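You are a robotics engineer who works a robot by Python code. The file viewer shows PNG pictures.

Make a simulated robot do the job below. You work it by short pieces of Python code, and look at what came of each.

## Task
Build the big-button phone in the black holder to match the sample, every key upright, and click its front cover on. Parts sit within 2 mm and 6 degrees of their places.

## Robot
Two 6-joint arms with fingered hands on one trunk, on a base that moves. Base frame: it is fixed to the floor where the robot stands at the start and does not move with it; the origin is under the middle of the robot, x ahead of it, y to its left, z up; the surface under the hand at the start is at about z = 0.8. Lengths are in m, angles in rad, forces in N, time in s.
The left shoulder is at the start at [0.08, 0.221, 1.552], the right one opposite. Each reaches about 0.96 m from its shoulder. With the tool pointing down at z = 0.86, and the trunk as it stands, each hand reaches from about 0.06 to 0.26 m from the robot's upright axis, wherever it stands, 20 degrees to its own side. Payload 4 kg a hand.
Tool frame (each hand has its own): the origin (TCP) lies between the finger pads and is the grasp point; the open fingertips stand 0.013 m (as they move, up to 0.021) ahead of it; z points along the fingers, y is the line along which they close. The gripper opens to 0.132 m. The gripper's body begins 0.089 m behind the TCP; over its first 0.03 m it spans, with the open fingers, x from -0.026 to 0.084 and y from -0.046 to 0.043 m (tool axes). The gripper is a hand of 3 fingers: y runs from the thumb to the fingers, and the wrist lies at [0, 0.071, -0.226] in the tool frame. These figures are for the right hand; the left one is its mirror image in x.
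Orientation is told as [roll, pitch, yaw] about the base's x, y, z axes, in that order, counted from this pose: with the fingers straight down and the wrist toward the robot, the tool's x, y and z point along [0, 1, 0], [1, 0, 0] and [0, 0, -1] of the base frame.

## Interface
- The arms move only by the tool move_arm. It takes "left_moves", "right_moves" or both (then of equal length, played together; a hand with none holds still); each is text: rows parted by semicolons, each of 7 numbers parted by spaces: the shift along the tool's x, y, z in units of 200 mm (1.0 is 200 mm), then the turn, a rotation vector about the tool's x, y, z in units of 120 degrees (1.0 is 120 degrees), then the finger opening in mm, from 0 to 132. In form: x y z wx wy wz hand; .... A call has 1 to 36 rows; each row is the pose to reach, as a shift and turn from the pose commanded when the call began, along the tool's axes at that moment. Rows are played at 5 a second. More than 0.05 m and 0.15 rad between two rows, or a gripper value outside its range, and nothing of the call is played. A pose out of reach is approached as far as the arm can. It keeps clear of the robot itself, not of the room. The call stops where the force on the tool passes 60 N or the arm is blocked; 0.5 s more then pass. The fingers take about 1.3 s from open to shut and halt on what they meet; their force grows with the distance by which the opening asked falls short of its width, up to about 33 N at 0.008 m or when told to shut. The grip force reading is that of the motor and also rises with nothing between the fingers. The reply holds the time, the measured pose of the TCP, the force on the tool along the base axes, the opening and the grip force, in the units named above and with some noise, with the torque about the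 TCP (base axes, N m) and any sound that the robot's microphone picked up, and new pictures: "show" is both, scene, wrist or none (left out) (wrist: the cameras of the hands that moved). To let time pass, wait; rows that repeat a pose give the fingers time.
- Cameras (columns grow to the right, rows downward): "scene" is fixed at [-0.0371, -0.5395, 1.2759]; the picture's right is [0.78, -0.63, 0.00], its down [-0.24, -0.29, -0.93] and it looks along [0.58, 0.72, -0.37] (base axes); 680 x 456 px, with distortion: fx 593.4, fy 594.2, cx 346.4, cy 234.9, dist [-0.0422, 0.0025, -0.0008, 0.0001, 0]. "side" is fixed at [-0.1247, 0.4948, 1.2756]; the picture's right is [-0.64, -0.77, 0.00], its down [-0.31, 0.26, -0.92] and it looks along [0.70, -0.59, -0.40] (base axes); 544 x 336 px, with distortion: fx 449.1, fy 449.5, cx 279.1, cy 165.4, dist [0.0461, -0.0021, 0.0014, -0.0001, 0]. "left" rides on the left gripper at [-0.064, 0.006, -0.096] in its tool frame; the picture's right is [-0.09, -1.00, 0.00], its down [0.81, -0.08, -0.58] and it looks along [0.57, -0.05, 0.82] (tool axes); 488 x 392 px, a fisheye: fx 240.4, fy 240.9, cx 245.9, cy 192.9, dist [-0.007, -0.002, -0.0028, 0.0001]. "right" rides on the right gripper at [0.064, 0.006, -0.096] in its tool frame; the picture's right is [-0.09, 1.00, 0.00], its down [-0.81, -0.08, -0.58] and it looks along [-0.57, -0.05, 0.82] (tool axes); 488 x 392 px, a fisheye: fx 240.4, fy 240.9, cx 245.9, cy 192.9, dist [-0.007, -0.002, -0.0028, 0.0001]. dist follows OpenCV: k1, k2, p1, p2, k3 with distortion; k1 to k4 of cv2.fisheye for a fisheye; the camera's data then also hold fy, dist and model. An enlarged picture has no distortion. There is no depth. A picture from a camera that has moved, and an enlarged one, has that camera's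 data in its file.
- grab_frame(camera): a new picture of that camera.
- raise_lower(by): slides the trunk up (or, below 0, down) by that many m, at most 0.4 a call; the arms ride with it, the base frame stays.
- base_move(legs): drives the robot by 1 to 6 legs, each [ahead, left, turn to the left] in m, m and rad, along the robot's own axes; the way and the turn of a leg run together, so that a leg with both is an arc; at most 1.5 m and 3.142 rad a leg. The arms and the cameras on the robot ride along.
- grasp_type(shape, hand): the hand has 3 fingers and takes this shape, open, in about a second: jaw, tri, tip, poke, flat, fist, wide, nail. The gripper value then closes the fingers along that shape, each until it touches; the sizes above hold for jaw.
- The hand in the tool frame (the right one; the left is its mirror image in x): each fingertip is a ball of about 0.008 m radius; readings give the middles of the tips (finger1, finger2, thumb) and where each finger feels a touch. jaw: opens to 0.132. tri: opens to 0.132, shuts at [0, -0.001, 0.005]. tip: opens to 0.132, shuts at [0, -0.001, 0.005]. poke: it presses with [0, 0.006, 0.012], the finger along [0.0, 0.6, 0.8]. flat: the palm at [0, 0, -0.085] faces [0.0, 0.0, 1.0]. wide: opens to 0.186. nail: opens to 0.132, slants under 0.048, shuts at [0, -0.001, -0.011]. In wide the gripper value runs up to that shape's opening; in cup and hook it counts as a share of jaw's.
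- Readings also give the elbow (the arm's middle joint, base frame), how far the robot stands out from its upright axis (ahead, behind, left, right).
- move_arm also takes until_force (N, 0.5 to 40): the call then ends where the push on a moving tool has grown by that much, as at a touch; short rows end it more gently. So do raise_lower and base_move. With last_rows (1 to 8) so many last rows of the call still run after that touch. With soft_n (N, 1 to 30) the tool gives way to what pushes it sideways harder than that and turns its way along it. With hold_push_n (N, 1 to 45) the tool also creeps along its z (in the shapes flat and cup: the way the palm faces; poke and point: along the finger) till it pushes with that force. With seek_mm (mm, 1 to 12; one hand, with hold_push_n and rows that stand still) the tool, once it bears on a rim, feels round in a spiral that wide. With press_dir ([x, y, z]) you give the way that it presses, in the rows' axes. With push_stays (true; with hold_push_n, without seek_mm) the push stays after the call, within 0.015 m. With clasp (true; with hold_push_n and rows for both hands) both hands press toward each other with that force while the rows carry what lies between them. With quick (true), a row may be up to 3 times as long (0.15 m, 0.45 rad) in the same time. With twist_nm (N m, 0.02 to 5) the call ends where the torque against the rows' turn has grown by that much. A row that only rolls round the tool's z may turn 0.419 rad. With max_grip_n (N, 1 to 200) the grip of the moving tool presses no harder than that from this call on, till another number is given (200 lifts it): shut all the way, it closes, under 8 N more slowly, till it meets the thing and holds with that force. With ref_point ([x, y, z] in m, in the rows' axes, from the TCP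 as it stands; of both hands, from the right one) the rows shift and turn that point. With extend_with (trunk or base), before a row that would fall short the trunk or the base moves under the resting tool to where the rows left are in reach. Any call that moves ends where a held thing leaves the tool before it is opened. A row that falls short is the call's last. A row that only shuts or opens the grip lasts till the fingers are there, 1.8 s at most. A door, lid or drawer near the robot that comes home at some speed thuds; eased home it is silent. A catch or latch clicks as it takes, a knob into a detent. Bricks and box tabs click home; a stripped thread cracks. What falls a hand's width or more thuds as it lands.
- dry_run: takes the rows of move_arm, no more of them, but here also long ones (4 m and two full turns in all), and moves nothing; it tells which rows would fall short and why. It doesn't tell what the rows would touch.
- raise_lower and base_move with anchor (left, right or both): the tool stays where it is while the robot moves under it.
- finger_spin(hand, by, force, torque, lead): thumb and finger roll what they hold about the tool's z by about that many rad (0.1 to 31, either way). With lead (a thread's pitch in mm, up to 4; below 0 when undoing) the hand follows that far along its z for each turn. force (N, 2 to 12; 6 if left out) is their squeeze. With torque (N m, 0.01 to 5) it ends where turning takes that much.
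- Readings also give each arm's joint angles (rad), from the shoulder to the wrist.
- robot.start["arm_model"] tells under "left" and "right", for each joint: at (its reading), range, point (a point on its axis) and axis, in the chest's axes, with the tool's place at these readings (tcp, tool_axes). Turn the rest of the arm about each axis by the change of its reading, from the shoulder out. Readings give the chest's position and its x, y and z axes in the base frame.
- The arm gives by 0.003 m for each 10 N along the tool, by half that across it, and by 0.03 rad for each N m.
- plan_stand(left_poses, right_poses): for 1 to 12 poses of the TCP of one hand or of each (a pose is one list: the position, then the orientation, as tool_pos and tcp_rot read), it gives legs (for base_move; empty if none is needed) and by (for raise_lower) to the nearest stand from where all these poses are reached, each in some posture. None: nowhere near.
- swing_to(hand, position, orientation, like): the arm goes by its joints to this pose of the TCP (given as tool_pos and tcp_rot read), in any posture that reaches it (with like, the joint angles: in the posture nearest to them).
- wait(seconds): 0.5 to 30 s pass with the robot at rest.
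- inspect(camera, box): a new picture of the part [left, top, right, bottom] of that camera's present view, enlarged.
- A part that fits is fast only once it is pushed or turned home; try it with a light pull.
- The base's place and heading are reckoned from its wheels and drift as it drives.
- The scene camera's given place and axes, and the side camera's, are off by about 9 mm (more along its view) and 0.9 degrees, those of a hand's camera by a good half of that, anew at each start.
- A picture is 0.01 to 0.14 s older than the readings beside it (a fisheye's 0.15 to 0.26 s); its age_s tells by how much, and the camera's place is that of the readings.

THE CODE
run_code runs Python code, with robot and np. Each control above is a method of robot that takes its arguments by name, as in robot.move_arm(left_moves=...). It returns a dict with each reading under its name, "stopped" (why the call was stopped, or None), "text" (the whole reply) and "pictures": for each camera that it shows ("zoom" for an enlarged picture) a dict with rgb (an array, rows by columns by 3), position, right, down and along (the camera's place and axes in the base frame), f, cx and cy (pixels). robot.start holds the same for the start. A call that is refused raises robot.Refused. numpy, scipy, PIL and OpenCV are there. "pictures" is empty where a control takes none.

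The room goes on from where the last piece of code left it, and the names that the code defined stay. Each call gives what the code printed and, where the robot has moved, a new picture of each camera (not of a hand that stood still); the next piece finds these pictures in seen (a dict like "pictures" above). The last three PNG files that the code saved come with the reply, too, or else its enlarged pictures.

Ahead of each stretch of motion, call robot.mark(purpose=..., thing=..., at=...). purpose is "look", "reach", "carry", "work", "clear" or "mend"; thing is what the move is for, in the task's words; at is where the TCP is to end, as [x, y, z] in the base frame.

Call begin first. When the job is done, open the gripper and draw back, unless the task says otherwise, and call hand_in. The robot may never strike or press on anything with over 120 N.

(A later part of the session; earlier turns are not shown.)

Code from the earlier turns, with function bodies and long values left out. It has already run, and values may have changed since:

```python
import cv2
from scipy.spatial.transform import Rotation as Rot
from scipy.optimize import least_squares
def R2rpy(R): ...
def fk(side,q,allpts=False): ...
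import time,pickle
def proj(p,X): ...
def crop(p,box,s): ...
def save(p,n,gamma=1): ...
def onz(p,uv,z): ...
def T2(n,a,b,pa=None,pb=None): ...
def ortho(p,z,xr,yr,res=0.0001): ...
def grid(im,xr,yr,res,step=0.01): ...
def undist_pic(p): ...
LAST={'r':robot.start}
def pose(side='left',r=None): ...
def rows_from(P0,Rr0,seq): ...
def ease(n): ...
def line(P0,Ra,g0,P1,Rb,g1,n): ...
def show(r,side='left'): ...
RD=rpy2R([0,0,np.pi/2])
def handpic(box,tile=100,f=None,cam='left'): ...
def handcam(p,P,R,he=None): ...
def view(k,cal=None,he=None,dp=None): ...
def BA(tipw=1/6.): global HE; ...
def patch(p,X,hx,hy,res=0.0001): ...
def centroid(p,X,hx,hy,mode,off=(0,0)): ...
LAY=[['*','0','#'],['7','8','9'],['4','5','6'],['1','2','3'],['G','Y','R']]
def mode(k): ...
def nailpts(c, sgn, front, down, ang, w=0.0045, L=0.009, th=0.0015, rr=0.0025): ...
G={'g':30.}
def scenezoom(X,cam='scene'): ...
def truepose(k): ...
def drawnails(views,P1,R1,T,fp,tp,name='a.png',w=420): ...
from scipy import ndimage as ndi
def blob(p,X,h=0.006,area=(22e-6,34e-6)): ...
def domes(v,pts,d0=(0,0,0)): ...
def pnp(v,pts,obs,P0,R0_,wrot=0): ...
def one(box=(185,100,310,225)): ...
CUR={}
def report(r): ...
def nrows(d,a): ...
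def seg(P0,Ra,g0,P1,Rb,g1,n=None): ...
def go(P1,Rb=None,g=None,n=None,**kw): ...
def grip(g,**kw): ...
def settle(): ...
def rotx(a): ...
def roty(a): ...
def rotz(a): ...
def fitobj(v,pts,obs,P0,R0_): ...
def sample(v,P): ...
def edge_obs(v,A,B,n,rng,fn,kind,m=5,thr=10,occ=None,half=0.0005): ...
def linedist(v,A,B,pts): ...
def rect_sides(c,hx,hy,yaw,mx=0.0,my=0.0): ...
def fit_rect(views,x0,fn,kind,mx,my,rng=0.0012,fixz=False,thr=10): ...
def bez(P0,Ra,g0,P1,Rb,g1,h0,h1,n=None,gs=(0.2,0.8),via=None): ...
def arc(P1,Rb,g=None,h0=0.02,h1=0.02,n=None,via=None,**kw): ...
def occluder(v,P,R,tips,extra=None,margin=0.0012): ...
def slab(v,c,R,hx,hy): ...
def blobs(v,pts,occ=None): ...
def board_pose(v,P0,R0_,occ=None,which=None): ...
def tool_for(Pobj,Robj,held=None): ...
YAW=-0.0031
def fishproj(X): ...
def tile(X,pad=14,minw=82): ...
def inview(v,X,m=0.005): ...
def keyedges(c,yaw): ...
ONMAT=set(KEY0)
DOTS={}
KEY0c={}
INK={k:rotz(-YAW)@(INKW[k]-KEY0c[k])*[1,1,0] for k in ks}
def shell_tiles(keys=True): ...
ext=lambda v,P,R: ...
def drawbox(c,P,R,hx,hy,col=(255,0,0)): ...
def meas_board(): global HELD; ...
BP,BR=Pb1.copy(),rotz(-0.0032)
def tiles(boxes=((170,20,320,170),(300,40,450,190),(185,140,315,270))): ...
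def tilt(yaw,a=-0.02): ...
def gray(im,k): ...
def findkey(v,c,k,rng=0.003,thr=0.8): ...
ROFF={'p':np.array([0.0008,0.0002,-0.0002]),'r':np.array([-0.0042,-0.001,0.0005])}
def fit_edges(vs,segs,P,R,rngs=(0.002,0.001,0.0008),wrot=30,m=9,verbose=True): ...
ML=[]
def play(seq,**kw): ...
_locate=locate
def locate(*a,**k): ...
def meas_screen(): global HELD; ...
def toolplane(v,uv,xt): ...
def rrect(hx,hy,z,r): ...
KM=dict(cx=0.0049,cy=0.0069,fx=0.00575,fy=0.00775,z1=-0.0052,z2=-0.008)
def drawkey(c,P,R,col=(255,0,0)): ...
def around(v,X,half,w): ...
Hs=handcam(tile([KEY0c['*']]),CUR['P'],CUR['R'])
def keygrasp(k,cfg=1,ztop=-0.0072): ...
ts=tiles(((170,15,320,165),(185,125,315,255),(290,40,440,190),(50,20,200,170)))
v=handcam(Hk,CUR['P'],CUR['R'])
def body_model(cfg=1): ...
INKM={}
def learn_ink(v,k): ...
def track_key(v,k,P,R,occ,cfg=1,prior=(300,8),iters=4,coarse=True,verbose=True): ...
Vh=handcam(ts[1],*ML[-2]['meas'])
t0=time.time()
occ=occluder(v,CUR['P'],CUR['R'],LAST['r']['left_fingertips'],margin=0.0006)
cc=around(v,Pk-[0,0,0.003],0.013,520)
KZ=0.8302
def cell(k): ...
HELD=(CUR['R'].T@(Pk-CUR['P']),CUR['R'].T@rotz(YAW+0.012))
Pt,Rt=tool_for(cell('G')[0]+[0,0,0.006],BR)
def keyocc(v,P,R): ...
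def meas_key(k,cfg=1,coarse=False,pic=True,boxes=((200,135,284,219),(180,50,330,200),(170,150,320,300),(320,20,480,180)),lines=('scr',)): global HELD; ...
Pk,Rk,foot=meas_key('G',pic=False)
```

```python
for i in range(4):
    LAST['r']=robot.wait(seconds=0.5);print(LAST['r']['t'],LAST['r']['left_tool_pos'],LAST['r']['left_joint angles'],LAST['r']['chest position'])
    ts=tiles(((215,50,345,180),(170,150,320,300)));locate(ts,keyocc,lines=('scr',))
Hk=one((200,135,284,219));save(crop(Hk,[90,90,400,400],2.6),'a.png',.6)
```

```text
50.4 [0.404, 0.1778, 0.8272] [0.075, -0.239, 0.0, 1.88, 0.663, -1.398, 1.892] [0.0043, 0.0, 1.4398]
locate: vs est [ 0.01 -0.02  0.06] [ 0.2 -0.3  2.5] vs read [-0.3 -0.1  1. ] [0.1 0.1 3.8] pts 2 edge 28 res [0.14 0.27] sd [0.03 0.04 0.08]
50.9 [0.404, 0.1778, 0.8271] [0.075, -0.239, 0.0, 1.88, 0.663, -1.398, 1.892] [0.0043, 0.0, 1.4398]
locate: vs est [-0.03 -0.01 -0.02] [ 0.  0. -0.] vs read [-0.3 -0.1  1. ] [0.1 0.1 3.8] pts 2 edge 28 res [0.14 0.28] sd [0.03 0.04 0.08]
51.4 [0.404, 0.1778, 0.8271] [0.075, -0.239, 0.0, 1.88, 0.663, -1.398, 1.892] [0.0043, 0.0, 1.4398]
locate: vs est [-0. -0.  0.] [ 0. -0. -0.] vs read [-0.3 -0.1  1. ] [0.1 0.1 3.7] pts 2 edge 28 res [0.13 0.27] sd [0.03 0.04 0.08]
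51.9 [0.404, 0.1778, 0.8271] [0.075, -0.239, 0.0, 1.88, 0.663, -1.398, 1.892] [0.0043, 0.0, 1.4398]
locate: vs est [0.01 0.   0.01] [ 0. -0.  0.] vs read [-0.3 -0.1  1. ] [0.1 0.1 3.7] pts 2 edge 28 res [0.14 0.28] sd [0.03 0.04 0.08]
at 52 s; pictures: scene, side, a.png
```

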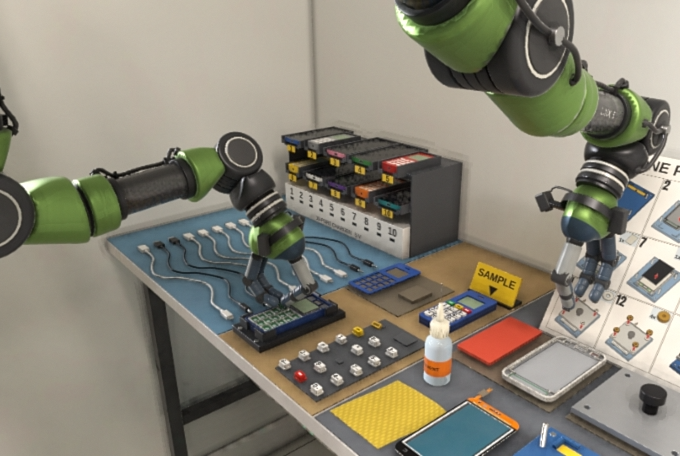

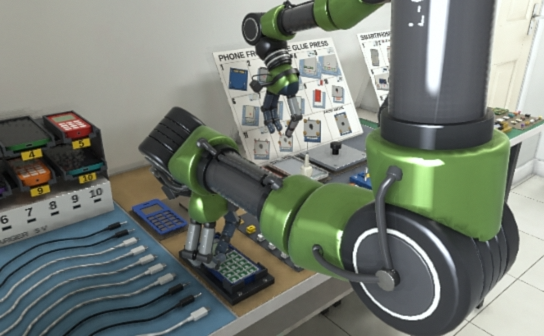

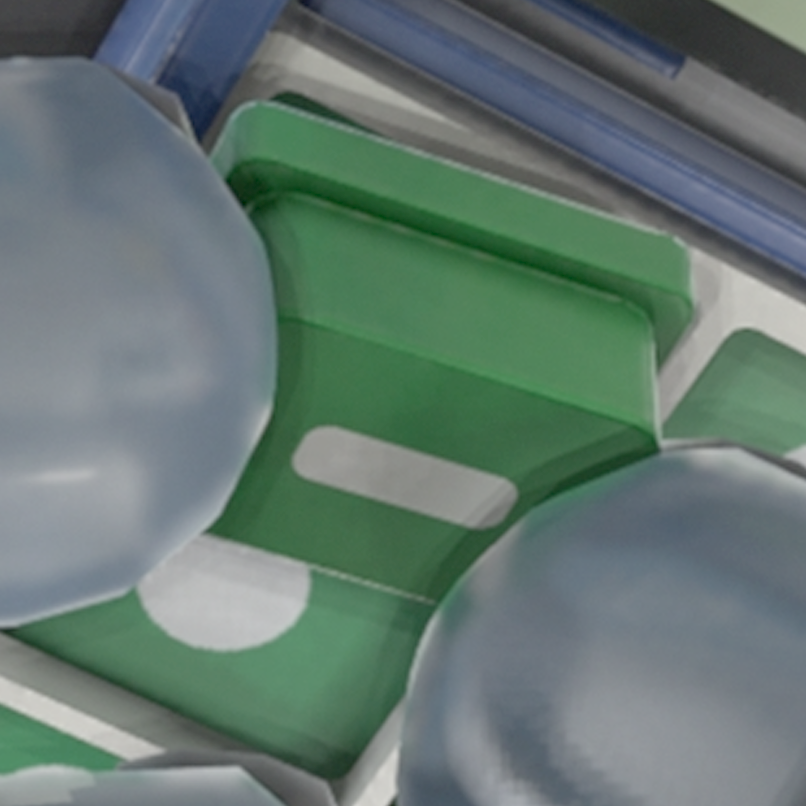

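```python
def settle(s=1.2): LAST['r']=robot.wait(seconds=s)
KM.update(rc=0.0014,rf=0.001)
def outline(hx,hy,r,step=0.0009):
    out=[]
    for sx in(1,-1):
        for y in np.linspace(-(hy-r),hy-r,int(2*(hy-r)/step)+1): out.append(([sx*hx,y],[sx,0]))
    for sy in(1,-1):
        for x in np.linspace(-(hx-r),hx-r,int(2*(hx-r)/step*1.5)+1): out.append(([x,sy*hy],[0,sy]))
    for sx in(1,-1):
        for sy in(1,-1):
            for a in np.radians([30,60]): out.append(([sx*(hx-r+r*np.cos(a)),sy*(hy-r+r*np.sin(a))],[sx*np.cos(a),sy*np.sin(a)]))
    return out
def body_model2(cam,m=None):
    m=m or KM;M=[];d=cam[:2]/np.linalg.norm(cam[:2]);ez=np.array([0,0,1.])
    def hid(X,mg=0.0003):
        for z in np.linspace(max(X[2],m['z1']),0,8)[1:]:
            q=X+(cam-X)*(z-X[2])/(cam[2]-X[2])
            if abs(q[0])<m['cx']+mg and abs(q[1])<m['cy']+mg: return True
        return False
    def add(X,t,n,rng,w,tag): M.append((np.array(X,float),np.array(t,float),np.array(n,float),0,rng,w,tag))
    for p,n in outline(m['cx'],m['cy'],m['rc']):
        f=np.dot(n,d);add([*p,0],[-n[1],n[0],0],[*n,0],0.0007,0.6 if f>0 else 1,'top+' if f>0 else 'top-')
    for p,n in outline(m['fx'],m['fy'],m['rf']):
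        f=np.dot(n,d);X=np.array([*p,m['z1']])
        if f>0.3: add(X,[-n[1],n[0],0],[*n,0],0.00035,0.5,'ft+');add([*p,m['z2']],[-n[1],n[0],0],[*n,0],0.0006,1,'fb')
        elif f<-0.1 and not hid(X): add(X,[-n[1],n[0],0],[*n,0],0.0005,1,'ft-')
    for s in(1,-1):
        n=np.array([-d[1],d[0]])*s
        for hx,hy,r,za,zb,tag in[(m['cx'],m['cy'],m['rc'],-0.0004,-0.0042,'cv'),(m['fx'],m['fy'],m['rf'],m['z1']-0.0004,m['z2']+0.0004,'fv')]:
            p=np.sign(n)*[hx-r,hy-r]+r*n
            for z in np.linspace(za,zb,6): add([*p,z],ez,[*n,0],0.0005,1,tag)
    return M
def key_obs(v,k,P,R,occ,it,ink=True):
    M=body_model2(R.T@(v['position']-P))+([m+('ink',) for m in INKM[k]] if ink else [])
    M=[m for m in M if not occ(P+R@m[0])]
    X,T,N,pol,RG,W=[np.array([m[i] for m in M]) for i in range(6)];tags=np.array([m[6] for m in M])
    ds=np.arange(-22,23)*0.00004;g=key_prof(v,k,P,R,X,T,N,pol,ds)*np.exp(-0.5*(ds[None]/(RG[:,None]*(0.8 if it<2 else 0.45)))**2)
    j=np.clip(g.argmax(1),1,len(ds)-2);a,b,c_=[g[np.arange(len(X)),j+o] for o in(-1,0,1)]
    d=ds[j]+0.00004*np.clip(0.5*(a-c_)/np.minimum(a-2*b+c_,-1e-6),-1,1);ok=b>0.7
    X,T,N,d,tags,w=X[ok],T[ok],N[ok],d[ok],tags[ok],W[ok]*np.clip(b[ok]/2.5,0,1)
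    Xw=P+X@R.T;U=proj(v,Xw+d[:,None]*(N@R.T));t=proj(v,Xw+1e-4*(T@R.T))-proj(v,Xw);t/=np.linalg.norm(t,axis=1)[:,None]
    return dict(X=X,U=U,nn=np.c_[-t[:,1],t[:,0]],w=w,d=d,tags=tags,N=N,v=v)
def key_prof(v,k,P,R,X,T,N,pol,ds):
    Xw=P+X@R.T;pts=Xw[:,None,None,:]+np.array([-1,0,1])[None,:,None,None]*0.00015*(T@R.T)[:,None,None,:]+ds[None,None,:,None]*(N@R.T)[:,None,None,:]
    c=sample(v,pts.reshape(len(X)*3,len(ds),3)).reshape(len(X),3,len(ds),3).mean(1)
    c=255*(np.maximum(c,0)/255)**0.7
    d=ndi.gaussian_filter1d(c,2,axis=1,order=1,mode='nearest')
    return np.where(pol[:,None]==0,np.linalg.norm(d,axis=2)/1.7,pol[:,None]*gray(d,k))
def track_key(v,k,P,R,occ,cfg=1,prior=(300,4),iters=5,coarse=False,verbose=True,more=()):
    P0,R00=P.copy(),R.copy()
    if coarse:
        M=[m for m in body_model2(R.T@(v['position']-P))+INKM[k] if not occ(P+R@m[0],0.0005)];X,T,N,pol,RG,W=[np.array([m[i] for m in M]) for i in range(6)];ds=np.arange(-7,8)*0.00004
        def score(Pc,Rc): return (np.clip(key_prof(v,k,Pc,Rc,X,T,N,pol,ds)[:,4:11].max(1),0,5)*W).sum()
        for rep in range(2):
            c=[(score(P+[dx,dy,0],rotz(a)@R),P+[dx,dy,0],rotz(a)@R) for a in np.radians([-12,-8,-4,0,4,8,12] if rep==0 else[-2,0,2]) for dx in np.arange(-5,6)*(0.00025 if rep==0 else .0001) for dy in np.arange(-5,6)*(0.00025 if rep==0 else .0001)]
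            _,P,R=max(c,key=lambda x:x[0])
            c=[(score(P,roty(b)@rotx(a)@R),roty(b)@rotx(a)@R) for b in np.radians(np.arange(-24,25,2)) for a in np.radians(np.arange(-10,11,2))]
            _,R=max(c,key=lambda x:x[0])
    for it in range(iters):
        O=[key_obs(vv,k,P,R,oc,it) for vv,oc in[(v,occ)]+list(more)]
        def f(x):
            Pn,Rn=P+x[:3],Rot.from_rotvec(x[3:]).as_matrix()@R
            return np.concatenate([((proj(o['v'],Pn+o['X']@Rn.T)-o['U'])*o['nn']).sum(1)*o['w'] for o in O]+[(Pn-P0)*prior[0]*np.array([1,1,4]),Rot.from_matrix(Rn@R00.T).as_rotvec()*prior[1]])
        s=least_squares(f,np.zeros(6),x_scale=[.001]*3+[.1]*3,loss='cauchy',f_scale=0.6);P,R=P+s.x[:3],Rot.from_rotvec(s.x[3:]).as_matrix()@R
    if verbose: print('key',k,np.round(P*1000,2),'deg',np.round(np.degrees(Rot.from_matrix(R@rotz(-YAW)).as_rotvec()),1),'n',[len(o['X']) for o in O],'res',np.round(np.percentile(np.abs(s.fun[:-6]),[50,85]),2))
    return P,R
noocc=lambda X,m=0:False
occh=occluder(Vh,*ML[-3]['meas'],ML[-3]['r']['left_fingertips'],margin=0.0006)
for vv,k,oc in[(Hs,'*',noocc),(Vh,'G',occh),(Vh,'*',noocc)]:
    if not inview(vv,KEY0c[k],0.008): continue
    c0=learn_ink(vv,k) if k!='G' else KEY0c[k]+[-0.0001,0.0002,0]
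    o=key_obs(vv,k,c0,rotz(YAW),oc,0)
    print(k,{t+str(tuple(n)):(int(m.sum()),round(float(np.median(o['d'][m]))*1000,2)) for t in set(o['tags']) for n in[(1,0),(-1,0),(0,1),(0,-1)] for m in[(o['tags']==t)&(o['N'][:,:2]@np.array(n)>0.75)] if m.sum()>2})
    track_key(vv,k,c0,rotz(YAW),oc)
```

```text
* {'fv(1, 0)': (6, -0.04), 'fv(-1, 0)': (6, -0.03), 'top-(-1, 0)': (14, -0.12), 'top-(0, -1)': (14, -0.12), 'ft+(1, 0)': (17, 0.23), 'ft+(0, 1)': (18, 0.48), 'ink(1, 0)': (11, -0.03), 'ink(-1, 0)': (13, -0.03), 'ink(0, 1)': (9, -0.03), 'ink(0, -1)': (12, -0.03), 'top+(1, 0)': (14, -0.08), 'top+(0, 1)': (14, -0.03), 'cv(1, 0)': (6, -0.1), 'cv(-1, 0)': (6, -0.13), 'fb(1, 0)': (17, 0.02), 'fb(0, 1)': (18, 0.03)}
key * [431.75  24.39 814.6 ] deg [ 1.  -0.6 -0.1] n [202] res [0.21 0.47]
G {'fv(0, -1)': (6, 0.25), 'top-(-1, 0)': (15, -0.16), 'top-(0, -1)': (13, 0.1), 'ft+(1, 0)': (17, 0.15), 'ft+(0, 1)': (8, -0.21), 'ink(1, 0)': (19, 0.05), 'ink(-1, 0)': (18, -0.04), 'ink(0, 1)': (6, -0.06), 'ink(0, -1)': (5, 0.12), 'top+(1, 0)': (15, -0.02), 'top+(0, 1)': (10, -0.34), 'cv(0, -1)': (6, 0.19), 'fb(1, 0)': (18, 0.15), 'fb(0, 1)': (9, -0.23)}
key G [398.13  24.71 815.2 ] deg [ 0.2 -1.6 -0. ] n [173] res [0.17 0.45]
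at 52 s; pictures: none, as the robot has not moved
```

```python
KM.update(cx=0.00481,cy=0.00681,z1=-0.0054,z2=-0.00805)
for vv,k,oc in[(Hs,'*',noocc),(Vh,'G',occh)]:
    print(KEY0c[k]*1000);track_key(vv,k,KEY0c[k].copy(),rotz(YAW),oc)
v=handcam(Hk,CUR['P'],CUR['R']);occ=occluder(v,CUR['P'],CUR['R'],LAST['r']['left_fingertips'],margin=0.0004)
Pk,Rk=track_key(v,'G',CUR['P']+CUR['R']@HELD[0],CUR['R']@HELD[1],occ)
Pk,Rk=track_key(v,'G',Pk,Rk,occ)
HELD=(CUR['R'].T@(Pk-CUR['P']),CUR['R'].T@Rk);print(HELD[0]*1000)
cc=around(v,Pk-[0,0,0.004],0.011,600);drawkey(cc,Pk,Rk);sz=scenezoom(Pk);c2=around(sz,Pk-[0,0,0.003],0.014,600);drawkey(c2,Pk,Rk);save(np.hstack([cc['rgb'],c2['rgb']]),'a.png')
for t in LAST['r']['left_touch']:
    if t: print(Rk.T@(CUR['P']+CUR['R']@np.array(t)-Pk)*1000)
for t in LAST['r']['left_fingertips']: print('tip',Rk.T@(CUR['P']+CUR['R']@np.array(t)-Pk)*1000)
```

```text
[431.8965  24.7997 815.8192]
key * [431.89  24.65 815.56] deg [ 0.1 -0.1 -0.1] n [202] res [0.16 0.41]
[398.4948  24.8953 815.8115]
key G [398.39  24.84 815.69] deg [-0.3 -0.7  0.1] n [176] res [0.14 0.36]
key G [408.18 179.12 835.13] deg [  6.3 -11.    6.6] n [117] res [0.14 0.37]
key G [408.12 179.09 835.03] deg [  6.2 -11.1   6.6] n [117] res [0.13 0.43]
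[-5.3807 -0.8016 -6.6863]
[-1.367   6.8465 -5.4445]
[ 0.9692 -5.8342 -4.0908]
tip [ 3.2365 13.4959  1.3403]
tip [-17.4797   1.2827   8.9747]
tip [-1.4517 -9.5369  6.9405]
at 52 s; pictures: a.png
```

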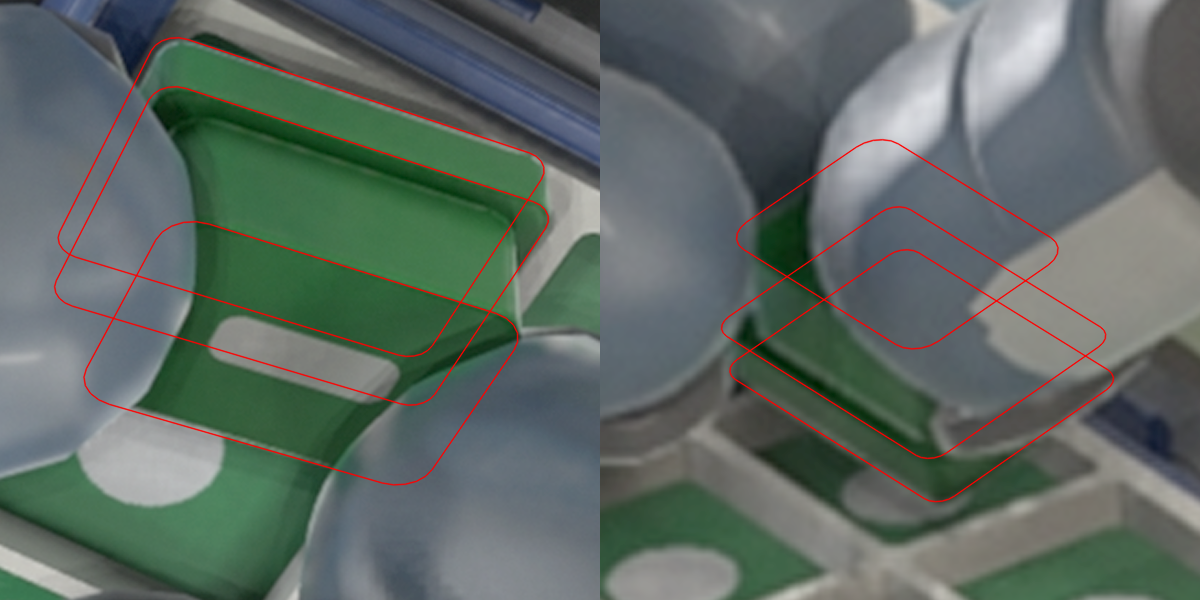

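```python
BOX_H=((200,135,284,219),(215,50,345,180),(170,150,320,300))
def meas_key(k,coarse=False,pic=True,boxes=BOX_H,lines=('scr',)):
    global HELD
    ts=tiles(boxes);locate(ts,keyocc,lines=lines)
    v=handcam(ts[0],CUR['P'],CUR['R']);occ=occluder(v,CUR['P'],CUR['R'],LAST['r']['left_fingertips'],margin=0.0004)
    Pk,Rk=track_key(v,k,CUR['P']+CUR['R']@HELD[0],CUR['R']@HELD[1],occ,coarse=coarse,iters=6)
    HELD=(CUR['R'].T@(Pk-CUR['P']),CUR['R'].T@Rk);foot=Pk+Rk@[0,0,-0.0081];T=cell(k)[0]
    print('held',np.round(HELD[0]*1000,2),'top off',np.round((Pk-T)*1000,2),'foot off',np.round((foot-T+[0,0,0.0081])*1000,2))
    cc=around(v,Pk-[0,0,0.004],0.015,400);drawkey(cc,Pk,Rk);sz=scenezoom(Pk);c2=around(sz,Pk-[0,0,0.003],0.022,400);drawkey(c2,Pk,Rk);save(np.hstack([cc['rgb'],c2['rgb']]),'a.png')
    return Pk,Rk,foot
Pt,Rt=tool_for(cell('G')[0]+[0,0,0.0048],BR);print(R2rpy(Rt),Pt-CUR['P'])
robot.mark(purpose='carry',thing='green key',at=[float(a) for a in Pt])
# turn about the key itself
Pk0=CUR['P']+CUR['R']@HELD[0];Pk1=cell('G')[0]+[0,0,0.0048]
seq=[(P-R@HELD[0],R,g) for P,R,g in line(Pk0,CUR['R'],2,Pk1,Rt,2,5)]
r=play(seq);settle()
Pk,Rk,foot=meas_key('G')
```

```text
[0.222  0.0333 1.893 ] [-0.0018 -0.0007  0.0013]
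t 53.3 stop=None read-est mm [ 1.5 -0.1  0.6] mrad [-0. -4. -5.] F [0.1, 0.2, -0.9] w 1.0 gf 2.9
    ['left_touch: [[-0.0072, 0.0061, -0.0029], -, [-0.0051, -0.0072, -0.0023]]']
locate: vs est [ 0.39 -0.03  1.16] [ 3.9 -3.  -4.9] vs read [-0.3  0.4  0.2] [0.  0.3 0.5] pts 3 edge 33 res [0.09 0.24] sd [0.04 0.06 0.08]
key G [408.07 178.25 836.22] deg [-0.6 -1.   1.1] n [115] res [0.15 0.6 ]
held [-5.39 -0.86 -6.73] top off [ 0.42 -0.13  6.02] foot off [ 0.56 -0.22  6.02]
at 54 s; pictures: scene, left, side, a.png
```

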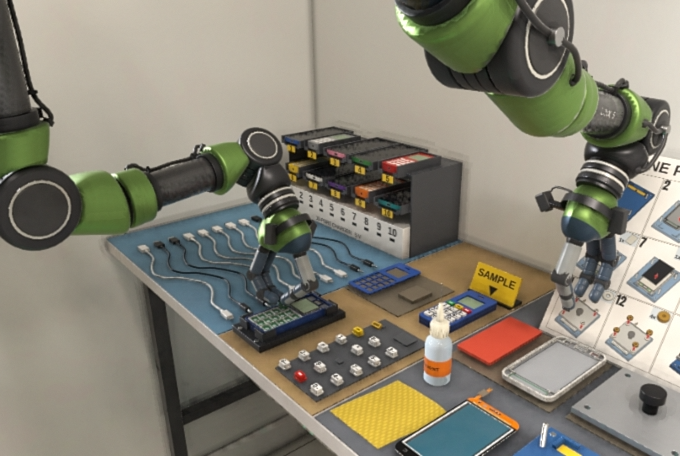

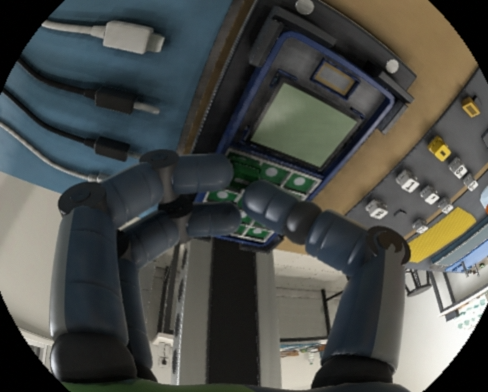

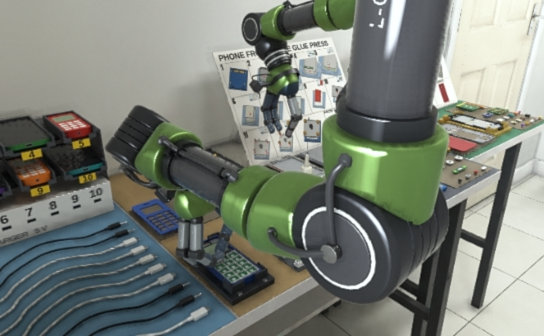

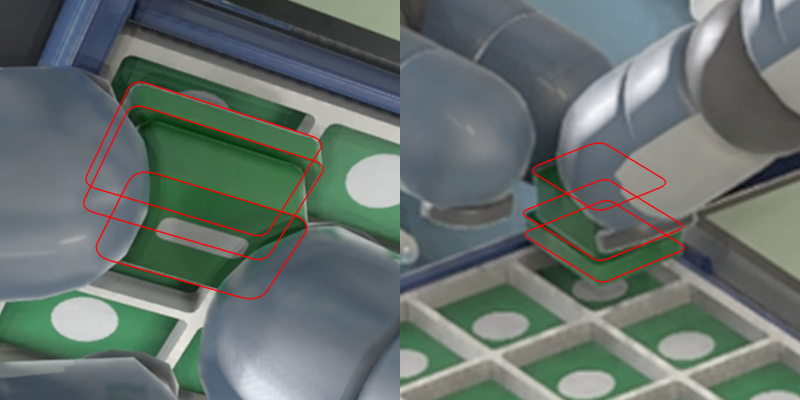

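```python
def lower(k,Pk,foot,z,n=2,wf=0.75,**kw):
    T=cell(k)[0];c=wf*foot[:2]+(1-wf)*Pk[:2];d=np.r_[T[:2]-c,T[2]+z-Pk[2]]
    robot.mark(purpose='carry',thing=kname(k),at=[float(a) for a in CUR['P']+d]);print('cmd',np.round(d*1000,2))
    P0=CUR['P'];seq=[(P0+d*[min(1,1.6*s),min(1,1.6*s),s],CUR['R'],G['g']) for s in ease(n)]
    r=play(seq,**kw);settle();print('Fmean',LAST['r']['left_mean force'])
def kname(k): return {'G':'green key','Y':'yellow key','R':'red key','*':'star key','#':'hash key'}.get(k,'key '+k)
lower('G',Pk,foot,0.0033)
Pk,Rk,foot=meas_key('G')
```

```text
cmd [-0.52  0.2  -2.72]
t 55.2 stop=None read-est mm [ 0.3 -1.6 -0.5] mrad [-4. -1. -0.] F [0.6, 0.0, -0.4] w 1.0 gf 2.8
    ['left_touch: [[-0.0065, 0.0055, -0.0021], -, [-0.0044, -0.0071, -0.0018]]']
Fmean [0.11, 0.15, -0.02]
locate: vs est [-0.55 -0.17 -0.39] [ 0.2 -0.  -0.5] vs read [0.4 1.6 0.2] [0.3 0.3 0. ] pts 1 edge 31 res [0.08 0.16] sd [0.04 0.06 0.08]
key G [407.02 178.28 833.12] deg [-0.9 -1.1  1.2] n [114] res [0.14 0.8 ]
held [-5.41 -0.86 -6.75] top off [-0.64 -0.1   2.92] foot off [-0.48 -0.23  2.93]
at 56 s; pictures: scene, left, side, a.png
```

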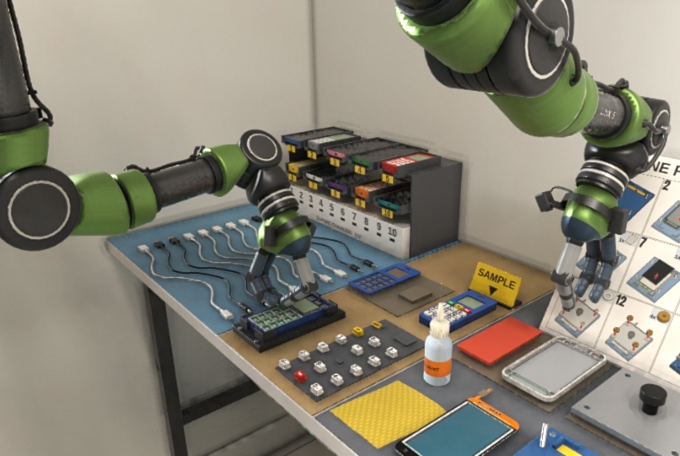

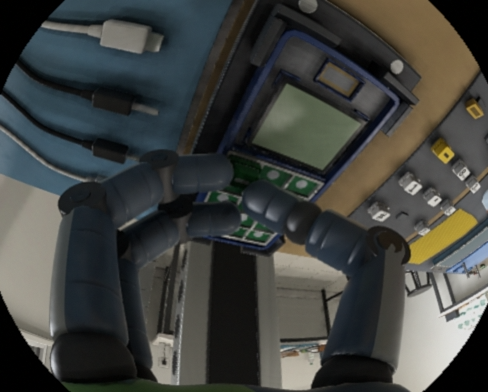

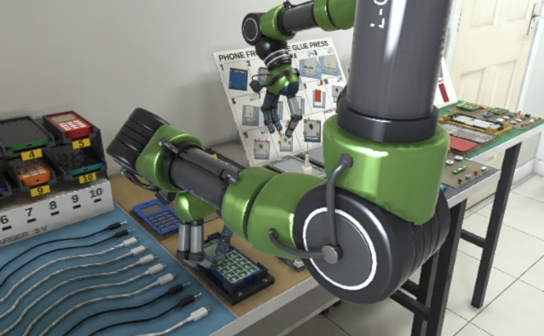

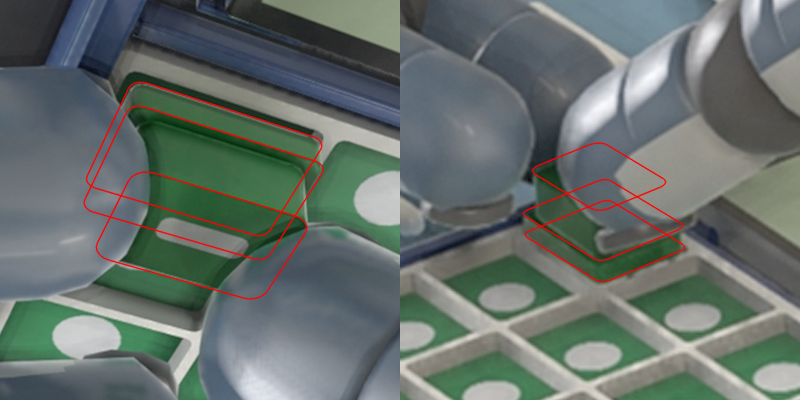

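```python
lower('G',Pk,foot,0.0028,n=1)
Pk,Rk,foot=meas_key('G')
```

```text
cmd [ 0.52  0.2  -0.12]
t 57.1 stop=None read-est mm [ 0.9 -1.5  0.1] mrad [-4. -1.  0.] F [-0.1, -0.3, -1.3] w 1.0 gf 3.2
    ['left_touch: [[-0.0071, 0.0063, -0.0023], -, [-0.0054, -0.0065, -0.0018]]']
Fmean [0.18, 0.07, -0.2]
locate: vs est [ 0.4  -0.04  0.52] [ 0.  -0.2 -0.2] vs read [0.3 1.7 0.2] [ 0.3  0.1 -0.2] pts 0 edge 34 res [0.08 0.13] sd [0.04 0.05 0.09]
key G [407.87 178.39 833.45] deg [-1.2 -1.   1.5] n [114] res [0.15 0.65]
held [-5.35 -0.87 -6.66] top off [0.21 0.02 3.25] foot off [ 0.36 -0.15  3.26]
at 58 s; pictures: scene, side, a.png
```

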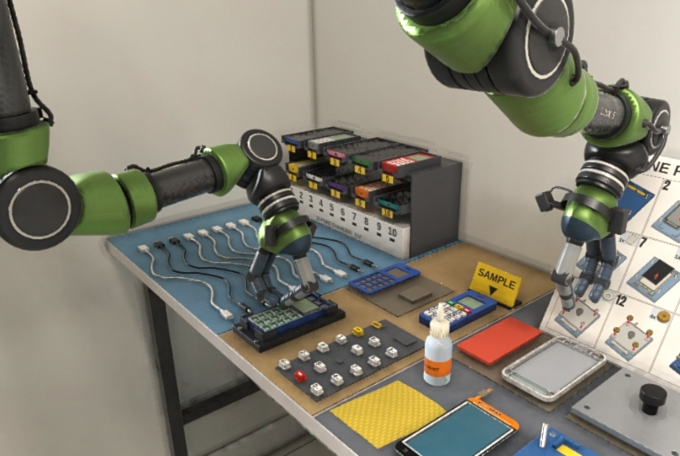

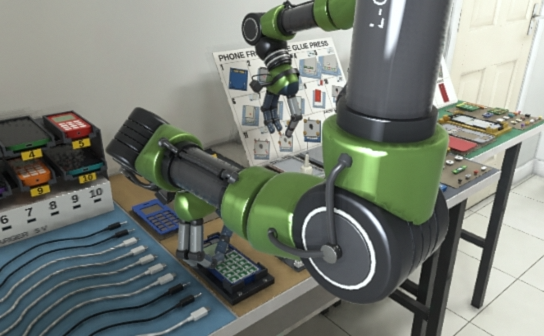

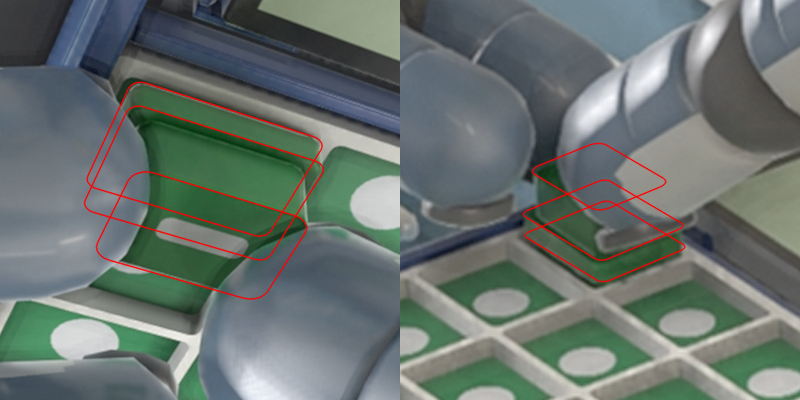

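```python
P1=CUR['P']+[0,0,-0.0009];robot.mark(purpose='carry',thing='green key',at=[float(a) for a in P1])
r=go(P1,n=1);settle();print(LAST['r']['left_mean force'],LAST['r']['left_touch'],LAST['r']['left_joint angles'])
Pk,Rk,foot=meas_key('G')
```

```text
t 58.8 stop=None read-est mm [ 0.9  0.  -1.7] mrad [-4. -1.  1.] F [-0.5, 0.3, 0.0] w 1.0 gf 3.0
    ['left_touch: [[-0.0075, 0.006, -0.0016], -, [-0.0046, -0.0073, -0.0015]]']
[0.11, -0.02, 0.1] [[-0.0067, 0.0063, -0.0027], None, [-0.0049, -0.0074, -0.0017]] [0.131, -0.101, 0.0, 1.724, 0.759, -1.648, 1.885]
locate: vs est [-0.51  0.   -0.73] [-0.  -0.  -0.1] vs read [-0.5  0.2  0.9] [ 0.3  0.1 -0.3] pts 0 edge 32 res [0.08 0.13] sd [0.05 0.06 0.09]
key G [406.92 178.23 831.35] deg [-3.1 -0.6  3.2] n [115] res [0.19 1.94]
held [-5.   -0.88 -6.1 ] top off [-0.73 -0.15  1.15] foot off [-0.64 -0.58  1.17]
at 60 s; pictures: scene, side, a.png
```

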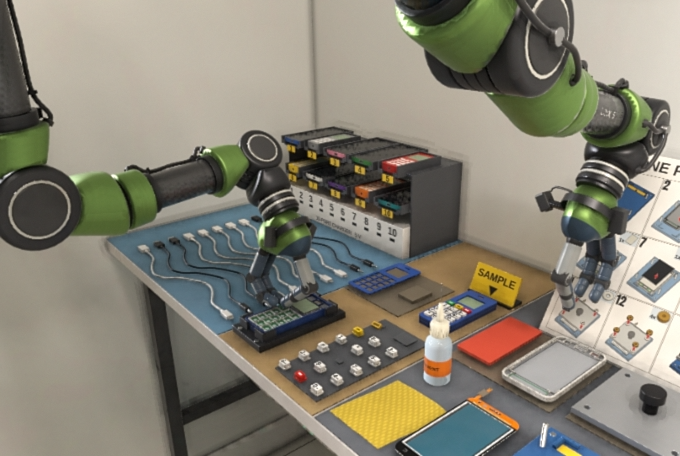

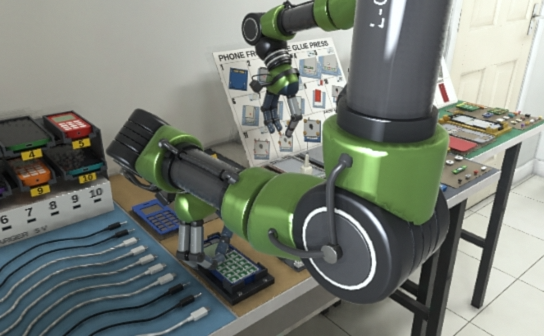

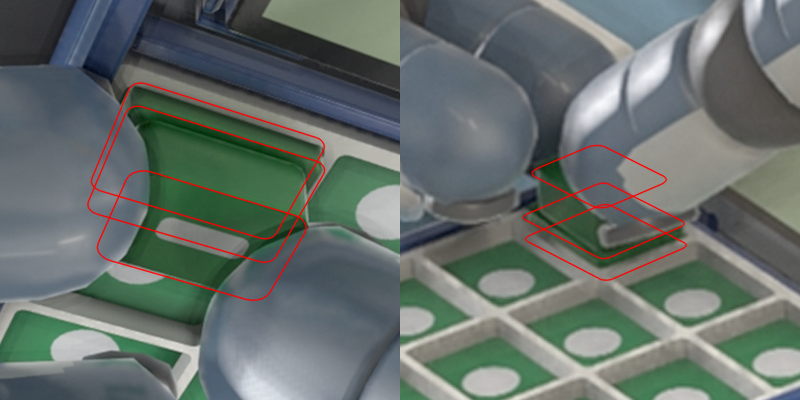

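```python
def jac(q):
    idx=[0,1,3,4,5,6];P,R=fk('left',q);J=[]
    for i in idx:
        q2=np.array(q,float);q2[i]+=1e-5;P2,R2=fk('left',q2);J.append(np.r_[P2-P,Rot.from_matrix(R2@R.T).as_rotvec()]/1e-5)
    return np.array(J).T
prev=None
for m in ML:
    q=np.array(m['r']['left_joint angles'])
    if m['meas'] is not None:
        P0,Ra=m['from']['P'],m['from']['R'];P1,Rb,_=m['seq'][-1];J=jac(q)
        Pp,Rp=(m['seq'][-3][:2] if len(m['seq'])>3 else (P0,Ra))
        dq=np.linalg.solve(J,np.r_[P1-Pp,Rot.from_matrix(Rb@Rp.T).as_rotvec()])
        e=np.r_[m['meas'][0]-P1,Rot.from_matrix(m['meas'][1]@Rb.T).as_rotvec()]
        print(len(m['seq']),'cmd',np.round((P1-P0)*1000,1),'last dq',np.round(dq*1000,1),'err',np.round(e*1000,2),'dq read',None if prev is None else np.round((q-prev)[[0,1,3,4,5,6]]*1000))
    prev=q
```

```text
13 cmd [-72.1 154.9  21.6] last dq [  2.1   0.1 -25.1  -1.6  16.9 -18.6] err [-0.06 -0.12 -1.18  1.02  1.61  2.45] dq read None
3 cmd [ 0.   0.1 -3.3] last dq [  0.3   0.4 -10.   -0.6   6.9  -6.8] err [ 0.05  0.32  0.56  0.19 -0.02  0.19] dq read [ 1.  0. -7.  0.  5. -7.]
1 cmd [0. 0. 0.] last dq [ 0. -0. -0. -0. -0. -0.] err [-0.03 -0.07  0.07  0.12  0.12 -0.3 ] dq read [0. 0. 0. 0. 0. 0.]
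12 cmd [ -44.4 -140.8   -5.8] last dq [ -3.6   1.1 -26.    0.9  25.9  -3.9] err [-1.12 -0.46  0.53 -2.43 -0.4  -2.52] dq read [-511. -120.  108. -265.  571.  786.]
3 cmd [  1.1   0.7 -11. ] last dq [  3.6   4.4 -36.2  10.2  26.3 -20.8] err [ 0.02  0.32  0.31 -2.2   0.45  0.85] dq read [  5.   3. -33.  10.  24. -21.]
13 cmd [  9.4 153.5  20.5] last dq [  1.8   1.  -23.5   2.8  16.6 -15.6] err [ 0.6   0.82 -1.02  0.78 -0.49  5.26] dq read [ 515.  -52.  103.  171. -335. -433.]
5 cmd [-1.8 -0.7  1.3] last dq [ 14.   49.2 -61.8  32.5 -78.2   3.1] err [ 0.39 -0.03  1.16  3.88 -3.01 -4.87] dq read [  56.  140. -143.   96. -258.    2.]
2 cmd [-0.5  0.2 -2.7] last dq [ 0.8 -1.  -7.  -0.4  5.2 -6. ] err [-0.55 -0.17 -0.39  0.24 -0.01 -0.5 ] dq read [ 0. -2. -7.  0.  7. -7.]
1 cmd [ 0.5  0.2 -0.1] last dq [ 0.4  1.4 -1.8 -0.   0.  -0.5] err [ 0.4  -0.04  0.52  0.02 -0.18 -0.23] dq read [ 0.  2. -2.  0. -2.  1.]
1 cmd [ 0.   0.  -0.9] last dq [ 0.   0.1 -2.7 -0.1  1.9 -1.8] err [-0.51  0.   -0.73 -0.   -0.01 -0.07] dq read [ 0. -2. -4.  0.  3. -3.]
at 60 s; pictures: none, as the robot has not moved
```

```python
robot.mark(purpose='clear',thing='green key',at=[float(a) for a in CUR['P']])
r=grip(10);settle(0.6)
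def check_key(k,pic=True):
    ts=tiles(BOX_H);locate(ts,lambda v,P,R:slab(v,cell(k)[0],BR,0.006,0.008),lines=('scr',))
    v=handcam(ts[0],CUR['P'],CUR['R']);occ=occluder(v,CUR['P'],CUR['R'],LAST['r']['left_fingertips'],margin=0.0004)
    Pk,Rk=track_top(v,k,cell(k)[0].copy(),BR.copy(),occ)
    print('placed',k,'off',np.round((Pk-cell(k)[0])*1000,2))
    if pic:
        cc=around(v,Pk-[0,0,0.004],0.015,400);drawkey(cc,Pk,Rk);sz=scenezoom(Pk);c2=around(sz,Pk-[0,0,0.003],0.022,400);save(np.hstack([cc['rgb'],c2['rgb']]),'a.png')
    return Pk,Rk
_bm=body_model2
def track_top(v,k,P,R,occ,**kw):
    global body_model2
    body_model2=lambda cam,m=None:[x for x in _bm(cam,m) if x[6] in('top+','top-','cv')]
    try:
        uv=findkey(v,P,k,0.002,thr=0.6)
        if uv is not None: P=onz(v,uv,P[2])-R@INK[k]
        return track_key(v,k,P,R,occ,iters=6,**kw)
    finally: body_model2=_bm
Pk,Rk=check_key('G')
```

```text
t 61.1 stop=None read-est mm [ 1.4  0.  -1.1] mrad [-4. -1.  1.] F [-0.5, 0.0, -0.5] w 9.2 gf 0.1
locate: vs est [0.01 0.   0.01] [0. 0. 0.] vs read [-0.6  0.2  0.9] [ 0.3  0.1 -0.2] pts 0 edge 32 res [0.08 0.14] sd [0.05 0.06 0.09]
key G [407.25 178.33 830.25] deg [-0.  -1.5  1.9] n [94] res [0.23 0.7 ]
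placed G off [-0.4  -0.04  0.05]
at 62 s; pictures: scene, left, side, a.png
```

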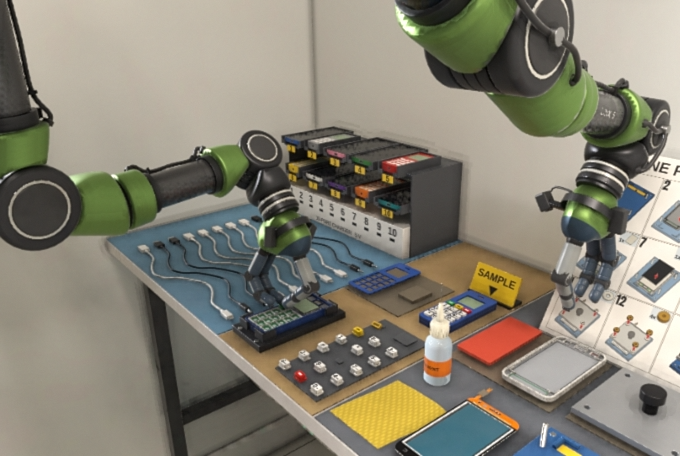

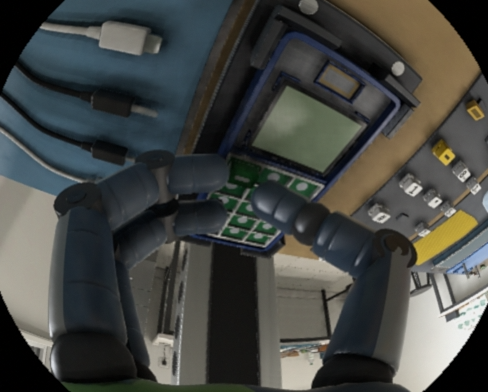

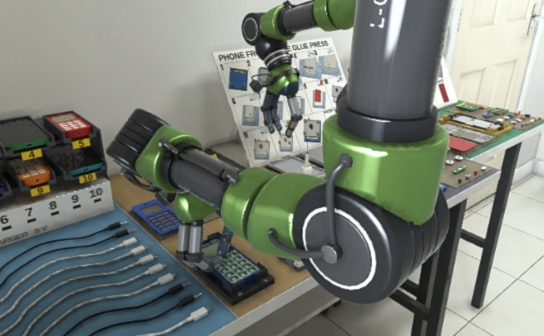

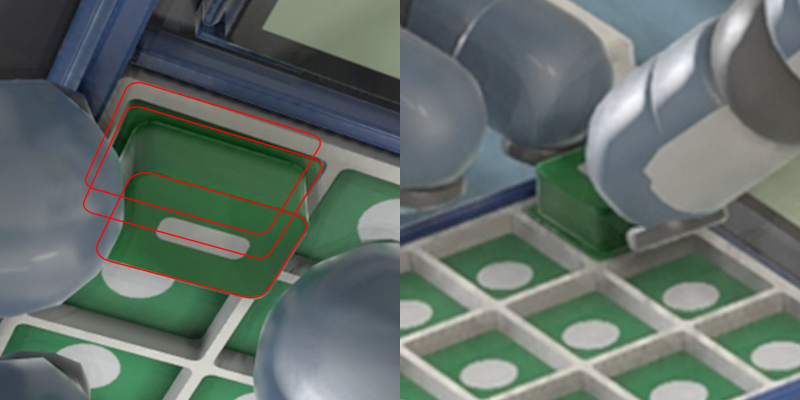

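```python
PLACED={'G':(Pk.copy(),Rk.copy())};DOTS.pop(cell('G')[1])
CMD=dict(P=CUR['P']+[0.0003,0.0001,0.0004],R=CUR['R'].copy(),v=0.2**2,fresh=False,rfresh=False)
def play(seq,**kw):
    Pa,Ra=pose();P0,R0_=CMD['P'].copy(),CMD['R'].copy()
    r=robot.move_arm(left_moves=rows_from(P0,R0_,seq),**kw);G['g']=seq[-1][2];LAST['r']=r
    P1,R1=np.array(seq[-1][0],float),seq[-1][1];d=np.linalg.norm(P1-P0);a=Rot.from_matrix(R1@R0_.T).magnitude()
    if r['stopped']:
        Pb,Rb=pose();CUR.update(P=CUR['P']+Pb-Pa,R=Rb@Ra.T@CUR['R']);CMD.update(P=CUR['P'].copy(),R=CUR['R'].copy(),v=4.,fresh=True)
    elif d>1e-6 or a>1e-6:
        CMD.update(P=P1,R=R1,v=CMD['v']+(3*d)**2+(0.7*a)**2,fresh=True,rfresh=CMD['rfresh'] or a>1e-4);CUR['P']=P1.copy()
        if a>1e-4: CUR['R']=R1.copy()
    if r['stopped'] or kw.get('loud',False) or any(w in r['text'] for w in('sound','thud','click','heard')): print(r['text'])
    return r
def locate(*a,**k):
    P,R=_locate(*a,verbose=False,**k);e=P-CMD['P'];er=Rot.from_matrix(R@CMD['R'].T).as_rotvec()
    if CMD['fresh']:
        K=CMD['v']/(CMD['v']+0.35**2);CMD.update(P=CMD['P']+K*e,v=CMD['v']*(1-K),fresh=False)
    if CMD['rfresh']: CMD.update(R=Rot.from_rotvec(0.25*er).as_matrix()@CMD['R'],rfresh=False)
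    print('  t %.1f loc e'%LAST['r']['t'],np.round(e*1000,2),np.round(er*1000),'vs read',np.round((P-pose()[0]+ROFF['p'])*1000,1));return P,R
def go(P1,Rb=None,g=None,n=None,**kw): return play(seg(CMD['P'],CMD['R'],G['g'],P1,CMD['R'] if Rb is None else Rb,G['g'] if g is None else g,n),**kw)
def grip(g,**kw): return play([(CMD['P'],CMD['R'],g)],**kw)
def arc(P1,Rb,g=None,h0=0.02,h1=0.02,n=None,via=None,**kw): return play(bez(CMD['P'],CMD['R'],G['g'],P1,Rb,G['g'] if g is None else g,h0,h1,n,via=via),**kw)
GP=dict(alpha=11.,off=np.array([-0.0055,-0.0015,-0.0044]))
def keygrasp(k,cfg=1,alpha=None):
    R=rotz(YAW+cfg*np.radians(alpha or GP['alpha']))@RD
    return KEY0c[k]-R@(GP['off']*[cfg,1,1]),R
BOX_M=((170,15,320,165),(200,125,290,215),(290,40,440,190),(50,20,200,170),(170,170,330,330))
def mat_extra(k): return None
def hover_key(k,cfg=1,alpha=None,g=10):
    Pg,Rg=keygrasp(k,cfg,alpha);robot.mark(purpose='reach',thing=kname(k),at=[float(a) for a in Pg])
    arc(Pg+[0,0,0.008],Rg,g=g,h0=0.022,h1=0.02);settle()
    ts=tiles(BOX_M);locate(ts,lines=('scr',))
    v=handcam(tile([KEY0c[k]]),CUR['P'],CUR['R']);c=learn_ink(v,k);print('  key vs map',np.round((c-KEY0c[k])*1000,2),len(INKM[k]))
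    return c
def down_key(k,cfg=1):
    off=GP['off']*[cfg,1,1];Pg=KEY0c[k]-CUR['R']@off
    robot.mark(purpose='reach',thing=kname(k),at=[float(a) for a in Pg]);go(Pg,n=3);settle()
    ts=tiles(BOX_M);locate(ts,lines=('scr',));t=CUR['R'].T@(KEY0c[k]-CUR['P']);print('  key in tool',np.round(t*1000,2));return t
def close_key(k):
    global HELD
    grip(2,max_grip_n=3);settle(0.6);r=LAST['r'];print('  tips',r['left_fingertips'],'touch',r.get('left_touch'),'F',r['left_mean force'],r['left_gripper_force'],r['left_grip_width'])
    v=handcam(one(BOX_H[0]),CUR['P'],CUR['R']);occ=occluder(v,CUR['P'],CUR['R'],r['left_fingertips'],margin=0.0004)
    Pk,Rk=track_key(v,k,KEY0c[k].copy(),rotz(YAW),occ,coarse=True);HELD=(CUR['R'].T@(Pk-CUR['P']),CUR['R'].T@Rk);print('  held',np.round(HELD[0]*1000,2))
    cc=around(v,Pk-[0,0,0.004],0.013,400);drawkey(cc,Pk,Rk);sz=scenezoom(Pk);c2=around(sz,Pk-[0,0,0.003],0.018,400);save(np.hstack([cc['rgb'],c2['rgb']]),'a.png')
hover_key('1');t=down_key('1')
if abs(t[2]+0.0044)<0.0008 and np.abs(t[:2]-GP['off'][:2]).max()<0.0012: close_key('1')
```

```text
t 65.5 loc e [-1.2  -0.55 -1.49] [-5.  3. -1.] vs read [-0.1 -0.2  1.5]
  key vs map [-0.31 -0.35  0.  ] 79
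  t 67.6 loc e [-0.11  0.1   0.67] [-4.  2. -1.] vs read [-0.9 -0.1  1.3]
  key in tool [-5.59 -1.62 -3.73]
  tips [[-0.012, 0.0071, -0.0125], [0.0123, 0.0051, -0.0112], [0.0013, -0.005, -0.0126]] touch None F [0.21, -0.2, 0.04] 3.2 0.0001
key 1 [431.01  63.77 815.71] deg [ 19.4  -3.7 -20.1] n [47] res [0.17 0.97]
  held [-4.86  0.12 -3.66]
at 69 s; pictures: scene, left, side, a.png
```

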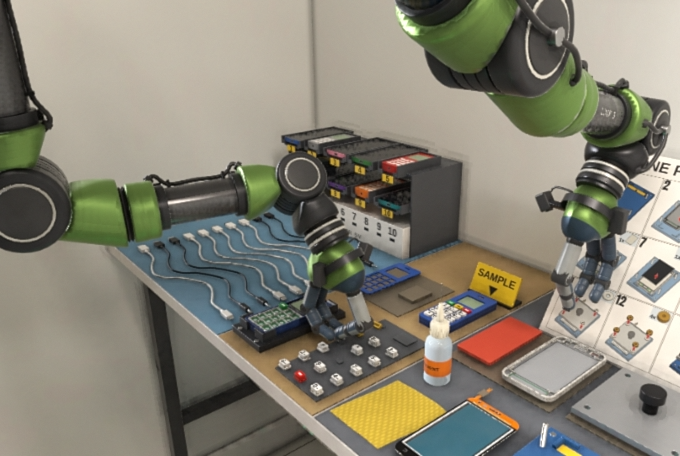

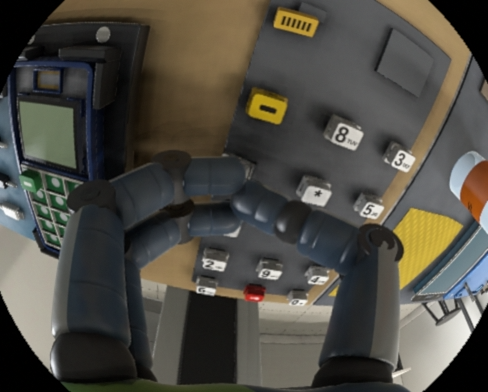

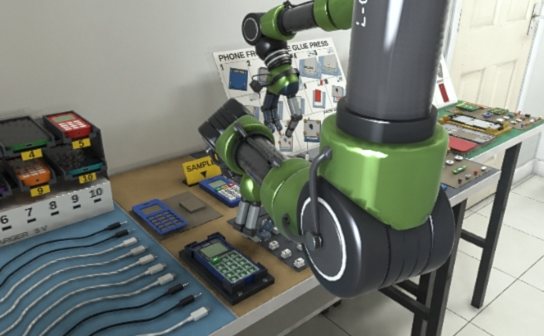

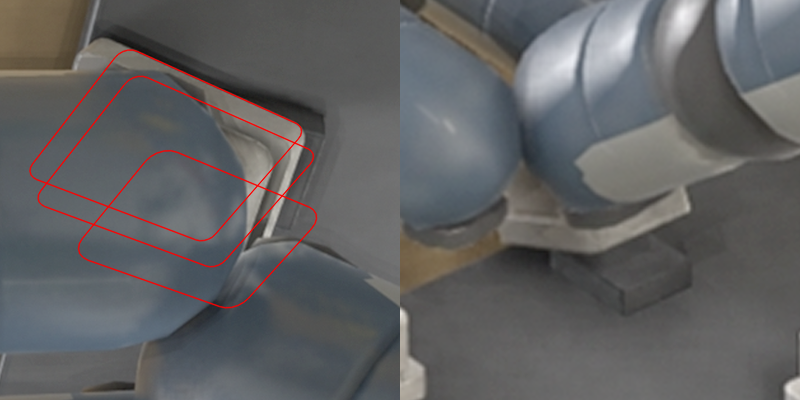

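```python
P0=CMD['P'].copy();Rr=CMD['R']
robot.mark(purpose='mend',thing='key 1',at=[float(a) for a in P0+[0,0.002,0.012]])
play([(P0+[0,0,0.003],Rr,2),(P0+[0,0.001,0.009],Rr,8),(P0+[0,0.002,0.012],Rr,14)]);settle()
ONMAT.discard('1')
ts=tiles(BOX_M);locate(ts,lines=('scr',))
v=handcam(tile([KEY0c['1']+[0,0.004,-0.003]]),CUR['P'],CUR['R']);sz=scenezoom(KEY0c['1'])
c1=around(v,KEY0c['1']+[0,0.004,-0.005],0.016,600);c2=around(sz,KEY0c['1']+[0,0.004,-0.005],0.018,600);save(np.hstack([c1['rgb'],c2['rgb']]),'a.png')
```

```text
t 71.4 loc e [-0.46 -1.08  0.21] [-4.  2. -1.] vs read [0.8 0.8 0.4]
at 71 s; pictures: scene, left, side, a.png
```

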